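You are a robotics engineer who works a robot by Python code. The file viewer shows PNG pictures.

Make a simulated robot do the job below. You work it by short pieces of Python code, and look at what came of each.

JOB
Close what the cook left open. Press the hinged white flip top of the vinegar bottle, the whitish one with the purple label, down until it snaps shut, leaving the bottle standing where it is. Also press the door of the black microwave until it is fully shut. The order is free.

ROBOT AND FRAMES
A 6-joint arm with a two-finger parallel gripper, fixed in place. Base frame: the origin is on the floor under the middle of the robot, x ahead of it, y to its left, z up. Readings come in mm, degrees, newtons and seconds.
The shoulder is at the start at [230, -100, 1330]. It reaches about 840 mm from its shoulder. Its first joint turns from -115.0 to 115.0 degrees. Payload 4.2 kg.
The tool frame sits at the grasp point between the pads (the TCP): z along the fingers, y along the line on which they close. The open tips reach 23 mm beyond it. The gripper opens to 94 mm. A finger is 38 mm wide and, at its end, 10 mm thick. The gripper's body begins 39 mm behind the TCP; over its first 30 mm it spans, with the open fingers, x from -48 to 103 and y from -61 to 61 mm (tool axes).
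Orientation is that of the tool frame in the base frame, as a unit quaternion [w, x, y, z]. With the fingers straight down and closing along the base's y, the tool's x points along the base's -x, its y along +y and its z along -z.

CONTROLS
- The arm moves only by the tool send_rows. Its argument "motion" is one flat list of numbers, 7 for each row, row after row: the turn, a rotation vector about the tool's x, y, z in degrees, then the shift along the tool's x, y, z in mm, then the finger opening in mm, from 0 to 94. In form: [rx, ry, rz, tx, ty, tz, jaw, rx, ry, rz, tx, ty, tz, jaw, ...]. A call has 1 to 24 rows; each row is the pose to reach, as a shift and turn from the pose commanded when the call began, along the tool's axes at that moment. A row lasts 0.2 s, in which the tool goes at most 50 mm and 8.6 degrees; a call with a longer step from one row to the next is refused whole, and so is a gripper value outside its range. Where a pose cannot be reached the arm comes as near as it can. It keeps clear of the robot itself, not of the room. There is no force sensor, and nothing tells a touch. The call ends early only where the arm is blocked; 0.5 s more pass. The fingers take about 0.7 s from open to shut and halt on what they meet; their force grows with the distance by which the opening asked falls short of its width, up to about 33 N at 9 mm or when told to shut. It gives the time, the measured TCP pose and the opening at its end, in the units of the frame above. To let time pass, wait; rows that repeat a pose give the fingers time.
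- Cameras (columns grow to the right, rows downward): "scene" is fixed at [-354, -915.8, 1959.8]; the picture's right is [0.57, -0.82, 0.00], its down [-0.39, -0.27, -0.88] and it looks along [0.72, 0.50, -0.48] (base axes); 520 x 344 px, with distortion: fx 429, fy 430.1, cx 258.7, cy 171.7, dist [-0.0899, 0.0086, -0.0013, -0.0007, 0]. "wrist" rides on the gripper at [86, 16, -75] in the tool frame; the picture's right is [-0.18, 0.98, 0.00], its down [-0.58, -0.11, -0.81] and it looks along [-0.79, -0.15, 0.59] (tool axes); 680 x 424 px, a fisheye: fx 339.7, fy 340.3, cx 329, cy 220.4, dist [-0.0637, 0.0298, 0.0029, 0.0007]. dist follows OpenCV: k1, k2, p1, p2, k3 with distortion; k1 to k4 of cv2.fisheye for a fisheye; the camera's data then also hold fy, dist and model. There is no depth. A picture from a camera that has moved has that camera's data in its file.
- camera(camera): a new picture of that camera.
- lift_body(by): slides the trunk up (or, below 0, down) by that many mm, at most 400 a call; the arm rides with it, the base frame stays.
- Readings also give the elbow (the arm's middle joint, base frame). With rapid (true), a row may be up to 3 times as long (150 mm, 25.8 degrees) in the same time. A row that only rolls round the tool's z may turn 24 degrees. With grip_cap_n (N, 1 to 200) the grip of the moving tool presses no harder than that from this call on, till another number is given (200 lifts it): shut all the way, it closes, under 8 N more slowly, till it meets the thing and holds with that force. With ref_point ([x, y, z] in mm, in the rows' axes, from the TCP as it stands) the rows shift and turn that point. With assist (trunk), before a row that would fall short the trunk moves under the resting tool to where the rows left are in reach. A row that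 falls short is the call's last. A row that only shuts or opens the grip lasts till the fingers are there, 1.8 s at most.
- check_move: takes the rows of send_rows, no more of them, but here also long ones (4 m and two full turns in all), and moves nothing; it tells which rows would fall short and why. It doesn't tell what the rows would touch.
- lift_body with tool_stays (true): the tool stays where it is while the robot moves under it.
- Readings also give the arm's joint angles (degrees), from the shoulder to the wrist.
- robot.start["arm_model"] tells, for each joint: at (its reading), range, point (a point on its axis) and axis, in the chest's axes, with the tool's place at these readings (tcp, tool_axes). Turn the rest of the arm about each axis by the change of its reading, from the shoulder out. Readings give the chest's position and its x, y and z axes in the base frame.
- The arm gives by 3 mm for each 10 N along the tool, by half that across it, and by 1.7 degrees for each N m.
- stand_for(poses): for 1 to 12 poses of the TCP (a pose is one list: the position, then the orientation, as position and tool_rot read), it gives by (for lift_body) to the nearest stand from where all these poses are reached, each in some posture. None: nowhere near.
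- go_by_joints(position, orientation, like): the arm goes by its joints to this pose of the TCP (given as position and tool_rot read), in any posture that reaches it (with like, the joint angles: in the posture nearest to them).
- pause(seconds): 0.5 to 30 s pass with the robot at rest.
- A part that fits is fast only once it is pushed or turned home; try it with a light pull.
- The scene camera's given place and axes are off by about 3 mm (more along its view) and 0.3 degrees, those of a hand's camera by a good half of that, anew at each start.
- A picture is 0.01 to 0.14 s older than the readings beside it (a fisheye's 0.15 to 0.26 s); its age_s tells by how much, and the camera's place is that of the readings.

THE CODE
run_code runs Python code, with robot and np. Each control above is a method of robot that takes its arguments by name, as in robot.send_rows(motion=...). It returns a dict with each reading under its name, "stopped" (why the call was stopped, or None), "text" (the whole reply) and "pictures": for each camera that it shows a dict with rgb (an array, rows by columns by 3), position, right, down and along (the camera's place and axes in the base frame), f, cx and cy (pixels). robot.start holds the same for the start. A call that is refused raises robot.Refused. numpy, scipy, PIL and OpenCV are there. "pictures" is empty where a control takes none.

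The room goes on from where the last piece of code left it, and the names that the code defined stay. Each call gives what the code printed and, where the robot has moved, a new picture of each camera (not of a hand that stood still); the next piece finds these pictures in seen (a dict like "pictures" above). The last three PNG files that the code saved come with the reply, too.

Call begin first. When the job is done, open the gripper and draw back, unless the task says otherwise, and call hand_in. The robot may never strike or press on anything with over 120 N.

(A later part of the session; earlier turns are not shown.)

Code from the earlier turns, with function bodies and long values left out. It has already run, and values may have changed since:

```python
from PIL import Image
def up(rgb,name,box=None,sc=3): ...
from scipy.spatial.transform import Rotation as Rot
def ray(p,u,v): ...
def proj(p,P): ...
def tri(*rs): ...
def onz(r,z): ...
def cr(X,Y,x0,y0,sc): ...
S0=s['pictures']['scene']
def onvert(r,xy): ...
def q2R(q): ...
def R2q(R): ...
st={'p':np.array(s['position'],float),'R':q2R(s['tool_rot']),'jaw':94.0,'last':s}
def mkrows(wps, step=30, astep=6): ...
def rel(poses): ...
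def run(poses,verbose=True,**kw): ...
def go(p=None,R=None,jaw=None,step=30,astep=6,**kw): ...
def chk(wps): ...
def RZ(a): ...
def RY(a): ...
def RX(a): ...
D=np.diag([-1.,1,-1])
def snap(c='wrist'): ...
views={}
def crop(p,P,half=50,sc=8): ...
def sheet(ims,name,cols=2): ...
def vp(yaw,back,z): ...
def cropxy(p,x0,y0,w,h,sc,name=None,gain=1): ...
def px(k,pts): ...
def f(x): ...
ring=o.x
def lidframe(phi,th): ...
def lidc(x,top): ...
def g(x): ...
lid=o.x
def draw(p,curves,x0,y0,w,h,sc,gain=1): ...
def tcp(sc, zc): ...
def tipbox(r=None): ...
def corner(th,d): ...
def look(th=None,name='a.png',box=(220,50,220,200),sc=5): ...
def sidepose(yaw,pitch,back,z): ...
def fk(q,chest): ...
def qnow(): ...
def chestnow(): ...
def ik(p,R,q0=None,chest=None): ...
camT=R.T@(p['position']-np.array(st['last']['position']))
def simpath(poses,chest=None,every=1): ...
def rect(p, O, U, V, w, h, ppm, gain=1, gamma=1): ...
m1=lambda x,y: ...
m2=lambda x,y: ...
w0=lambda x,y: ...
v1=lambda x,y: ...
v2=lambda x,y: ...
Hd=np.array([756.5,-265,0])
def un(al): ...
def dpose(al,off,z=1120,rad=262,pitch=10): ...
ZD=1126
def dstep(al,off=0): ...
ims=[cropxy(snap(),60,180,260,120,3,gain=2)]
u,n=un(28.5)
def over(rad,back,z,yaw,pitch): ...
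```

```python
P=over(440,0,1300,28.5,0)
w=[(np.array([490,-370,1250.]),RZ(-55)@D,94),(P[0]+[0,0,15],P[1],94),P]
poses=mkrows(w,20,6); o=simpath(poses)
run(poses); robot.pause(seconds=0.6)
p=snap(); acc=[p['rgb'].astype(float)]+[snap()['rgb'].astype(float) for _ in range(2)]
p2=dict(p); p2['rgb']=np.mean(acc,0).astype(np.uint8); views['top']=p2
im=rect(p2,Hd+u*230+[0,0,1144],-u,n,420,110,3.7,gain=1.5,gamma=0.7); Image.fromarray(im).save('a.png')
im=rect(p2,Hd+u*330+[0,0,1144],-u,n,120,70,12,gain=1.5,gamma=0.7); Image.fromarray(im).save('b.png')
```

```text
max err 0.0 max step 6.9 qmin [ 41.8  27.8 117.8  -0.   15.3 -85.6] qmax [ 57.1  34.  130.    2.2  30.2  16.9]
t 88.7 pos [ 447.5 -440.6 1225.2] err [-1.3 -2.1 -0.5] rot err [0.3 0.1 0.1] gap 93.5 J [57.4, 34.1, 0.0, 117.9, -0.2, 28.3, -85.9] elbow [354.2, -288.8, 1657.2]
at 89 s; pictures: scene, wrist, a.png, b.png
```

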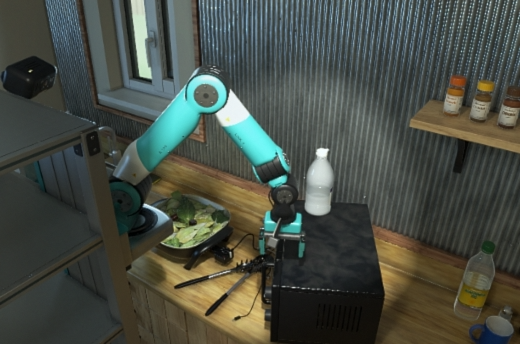

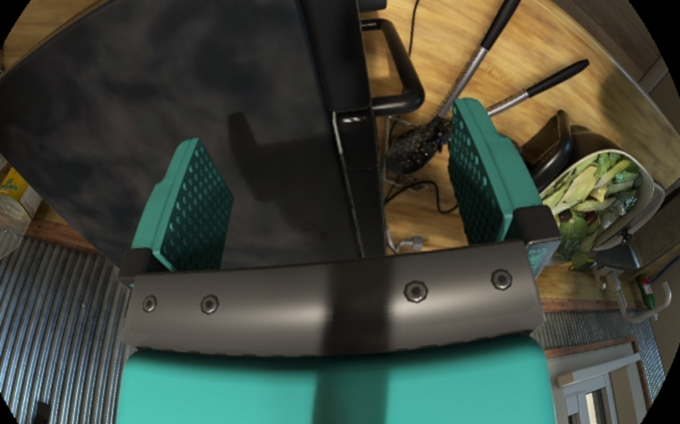

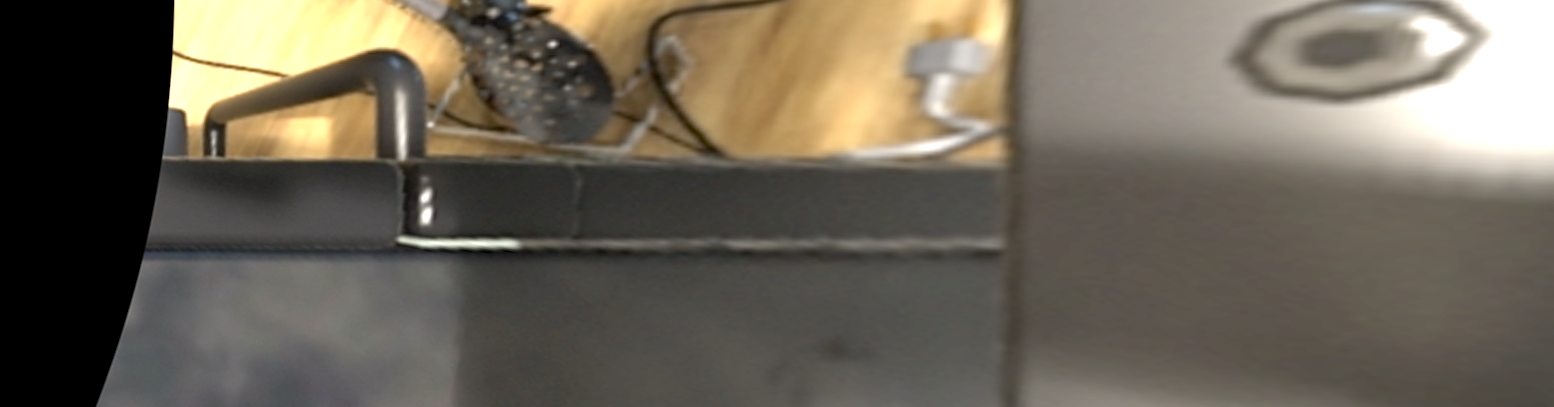

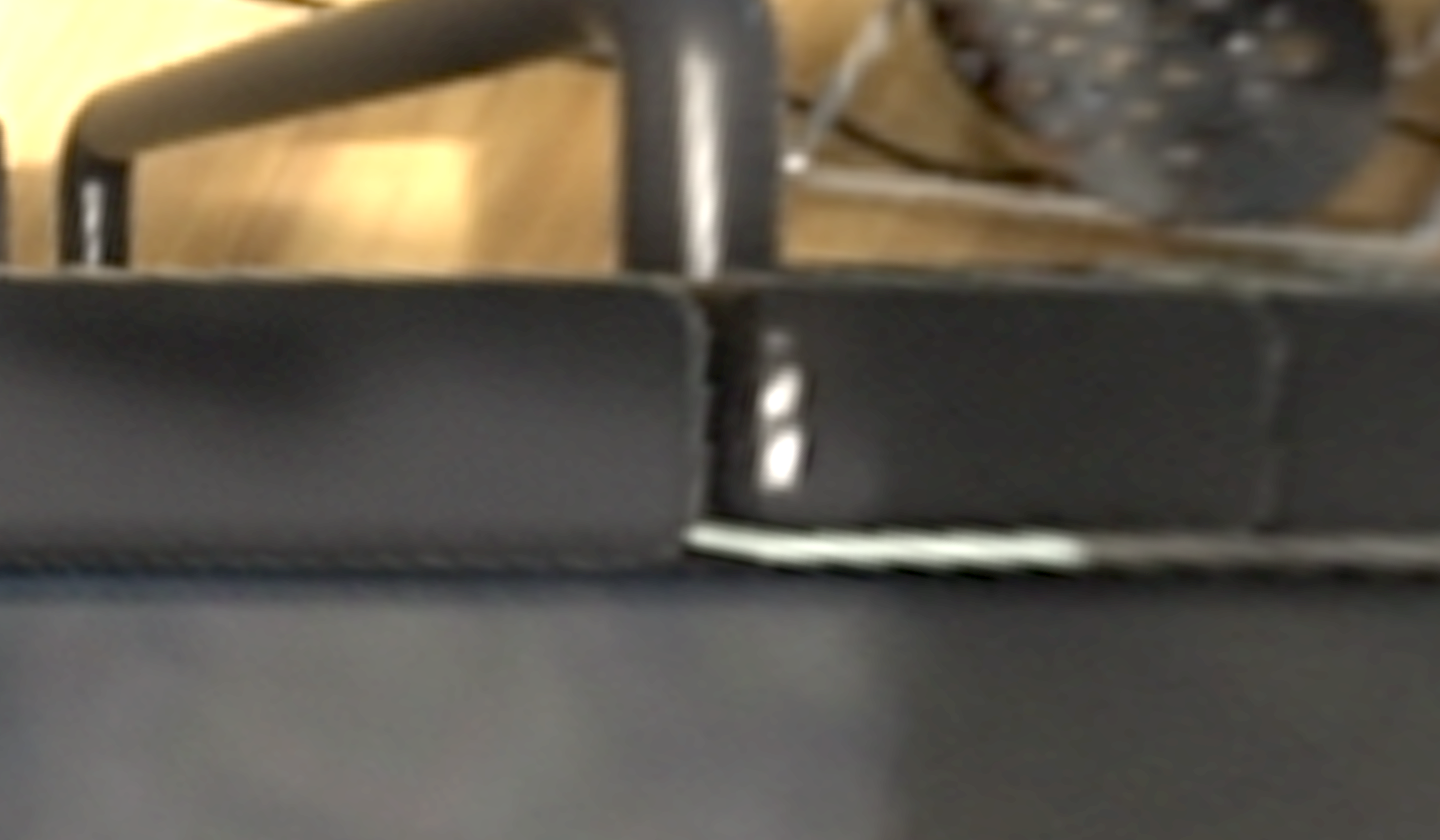

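```python
w=[(np.array([440,-430,1330.]),RZ(20)@D,94),(np.array([440,-410,1500.]),RY(-12)@D,94)]
poses=mkrows(w,25,6); o=simpath(poses); run(poses); robot.pause(seconds=3)
S1=snap('scene'); p=snap()
sheet([cropxy(S0,150,120,370,224,3.2,gain=1.3),cropxy(S1,150,120,370,224,3.2,gain=1.3)],'a.png',1)
x=lid.copy();x[1]=0
u_,v_=proj(p,ring[:3])[0]
draw(p,[(lidc(x,1),(0,0,255))],int(u_)-40,int(v_)-40,80,70,12).save('b.png')
```

```text
max err 0.0 max step 7.0 qmin [ 57.2   3.3 105.7 -25.5  30.8 -84. ] qmax [ 66.   30.9 118.2  -0.   63.8 -42.4]
t 92.1 pos [ 439.3 -411.2 1499.2] err [-0.7 -1.2 -0.8] rot err [-0.2  0.2 -0. ] gap 93.5 J [65.9, 3.1, 0.0, 106.0, -24.8, 63.7, -43.1] elbow [253.3, -153.1, 1735.6]
at 95 s; pictures: scene, wrist, a.png, b.png
```

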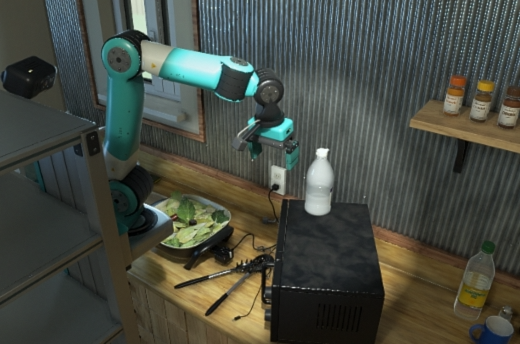

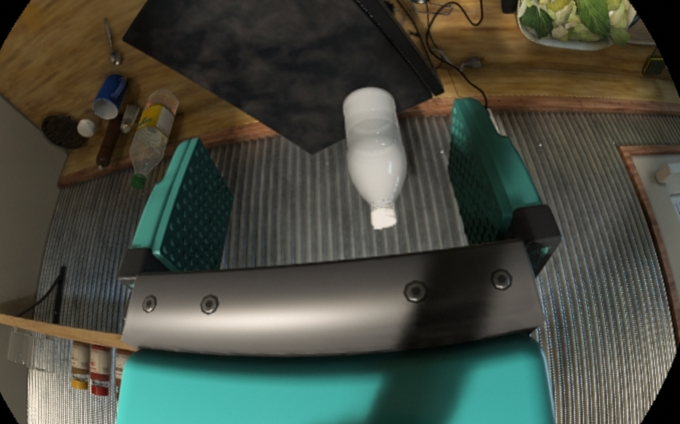

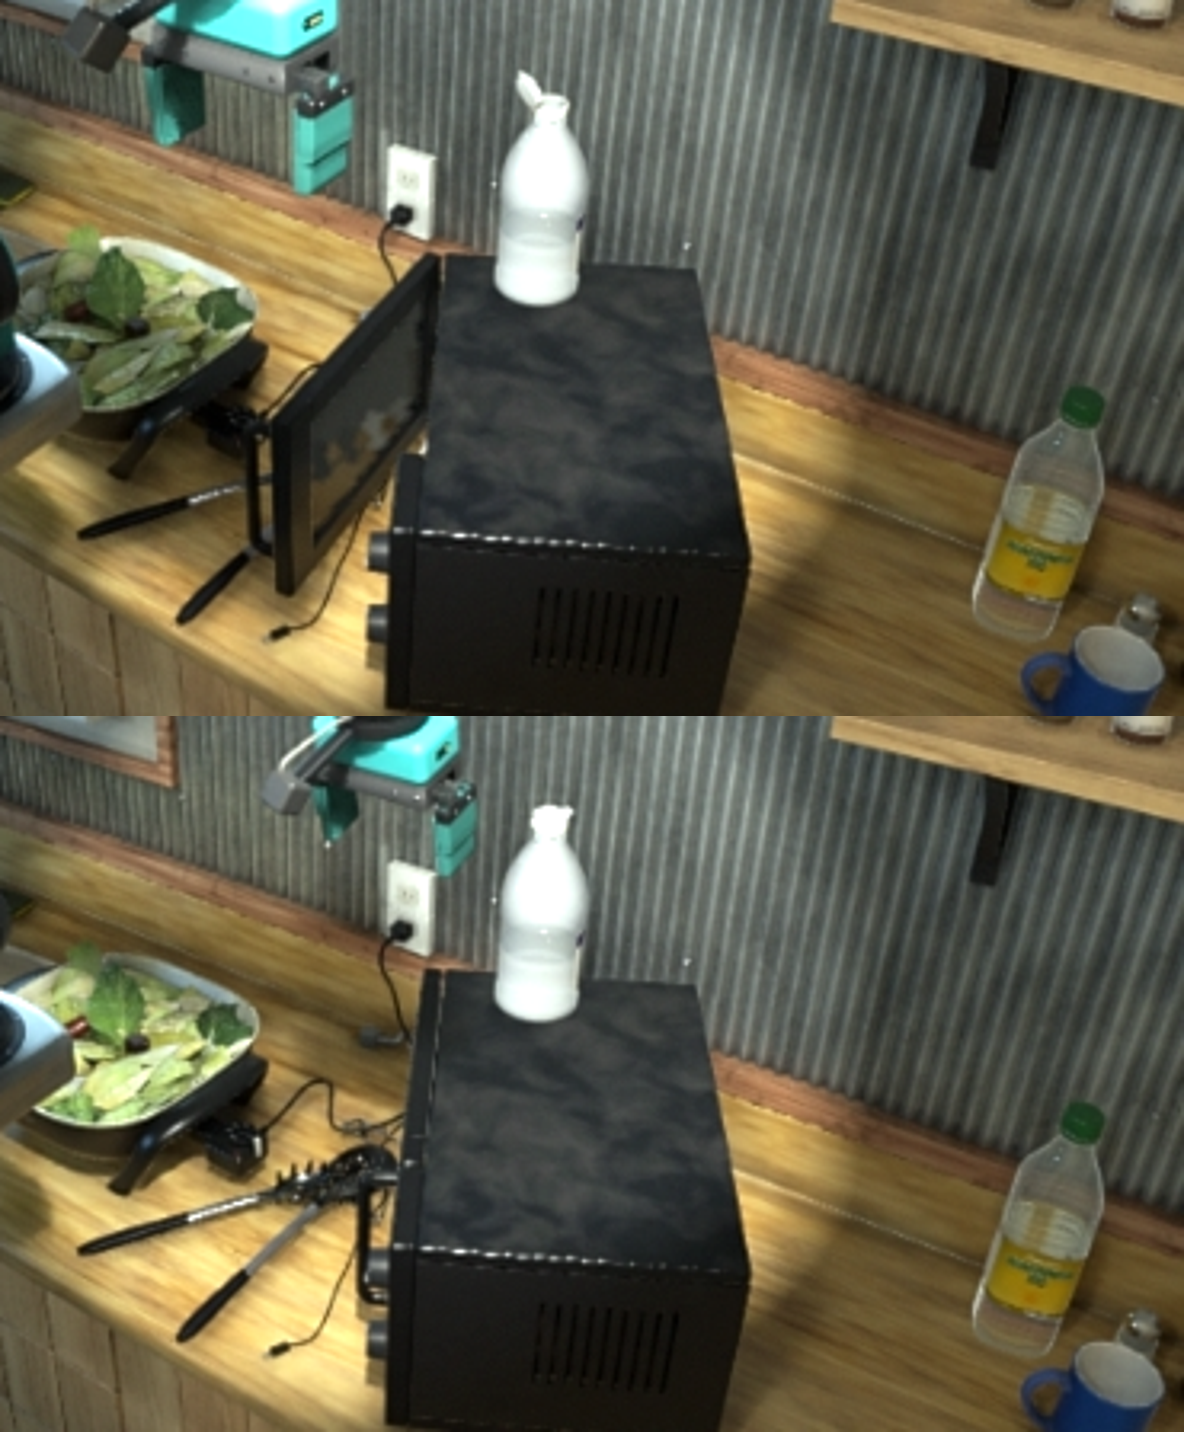

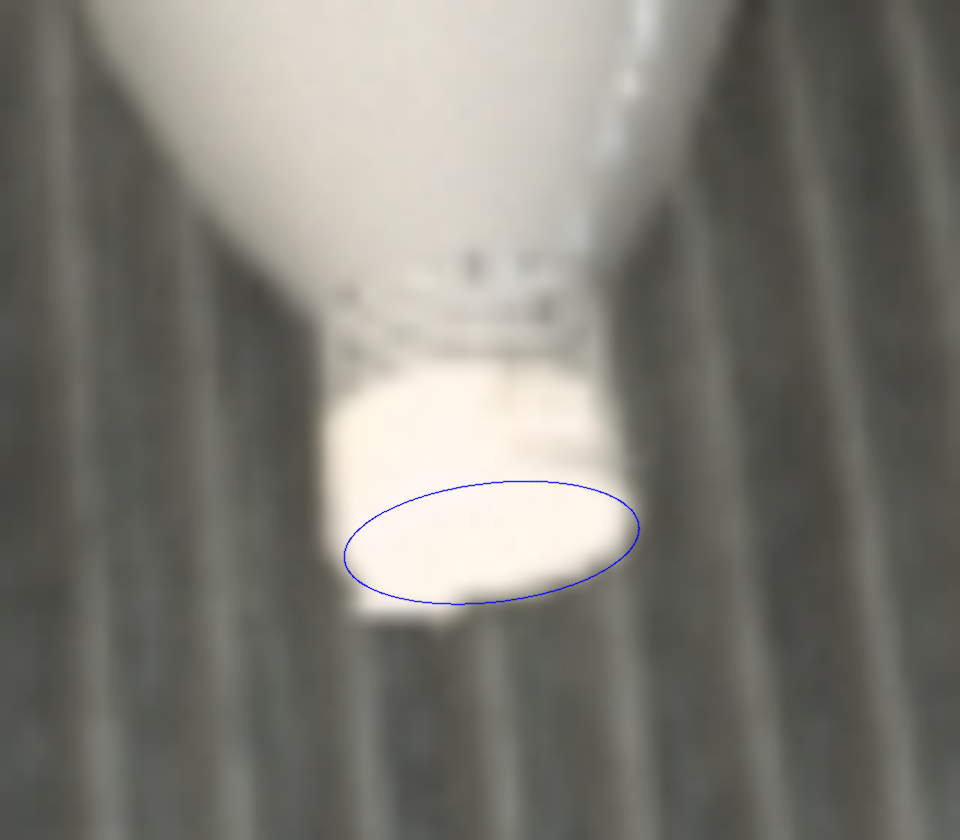

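Request:
hand_in()

```text
Handed in.
```

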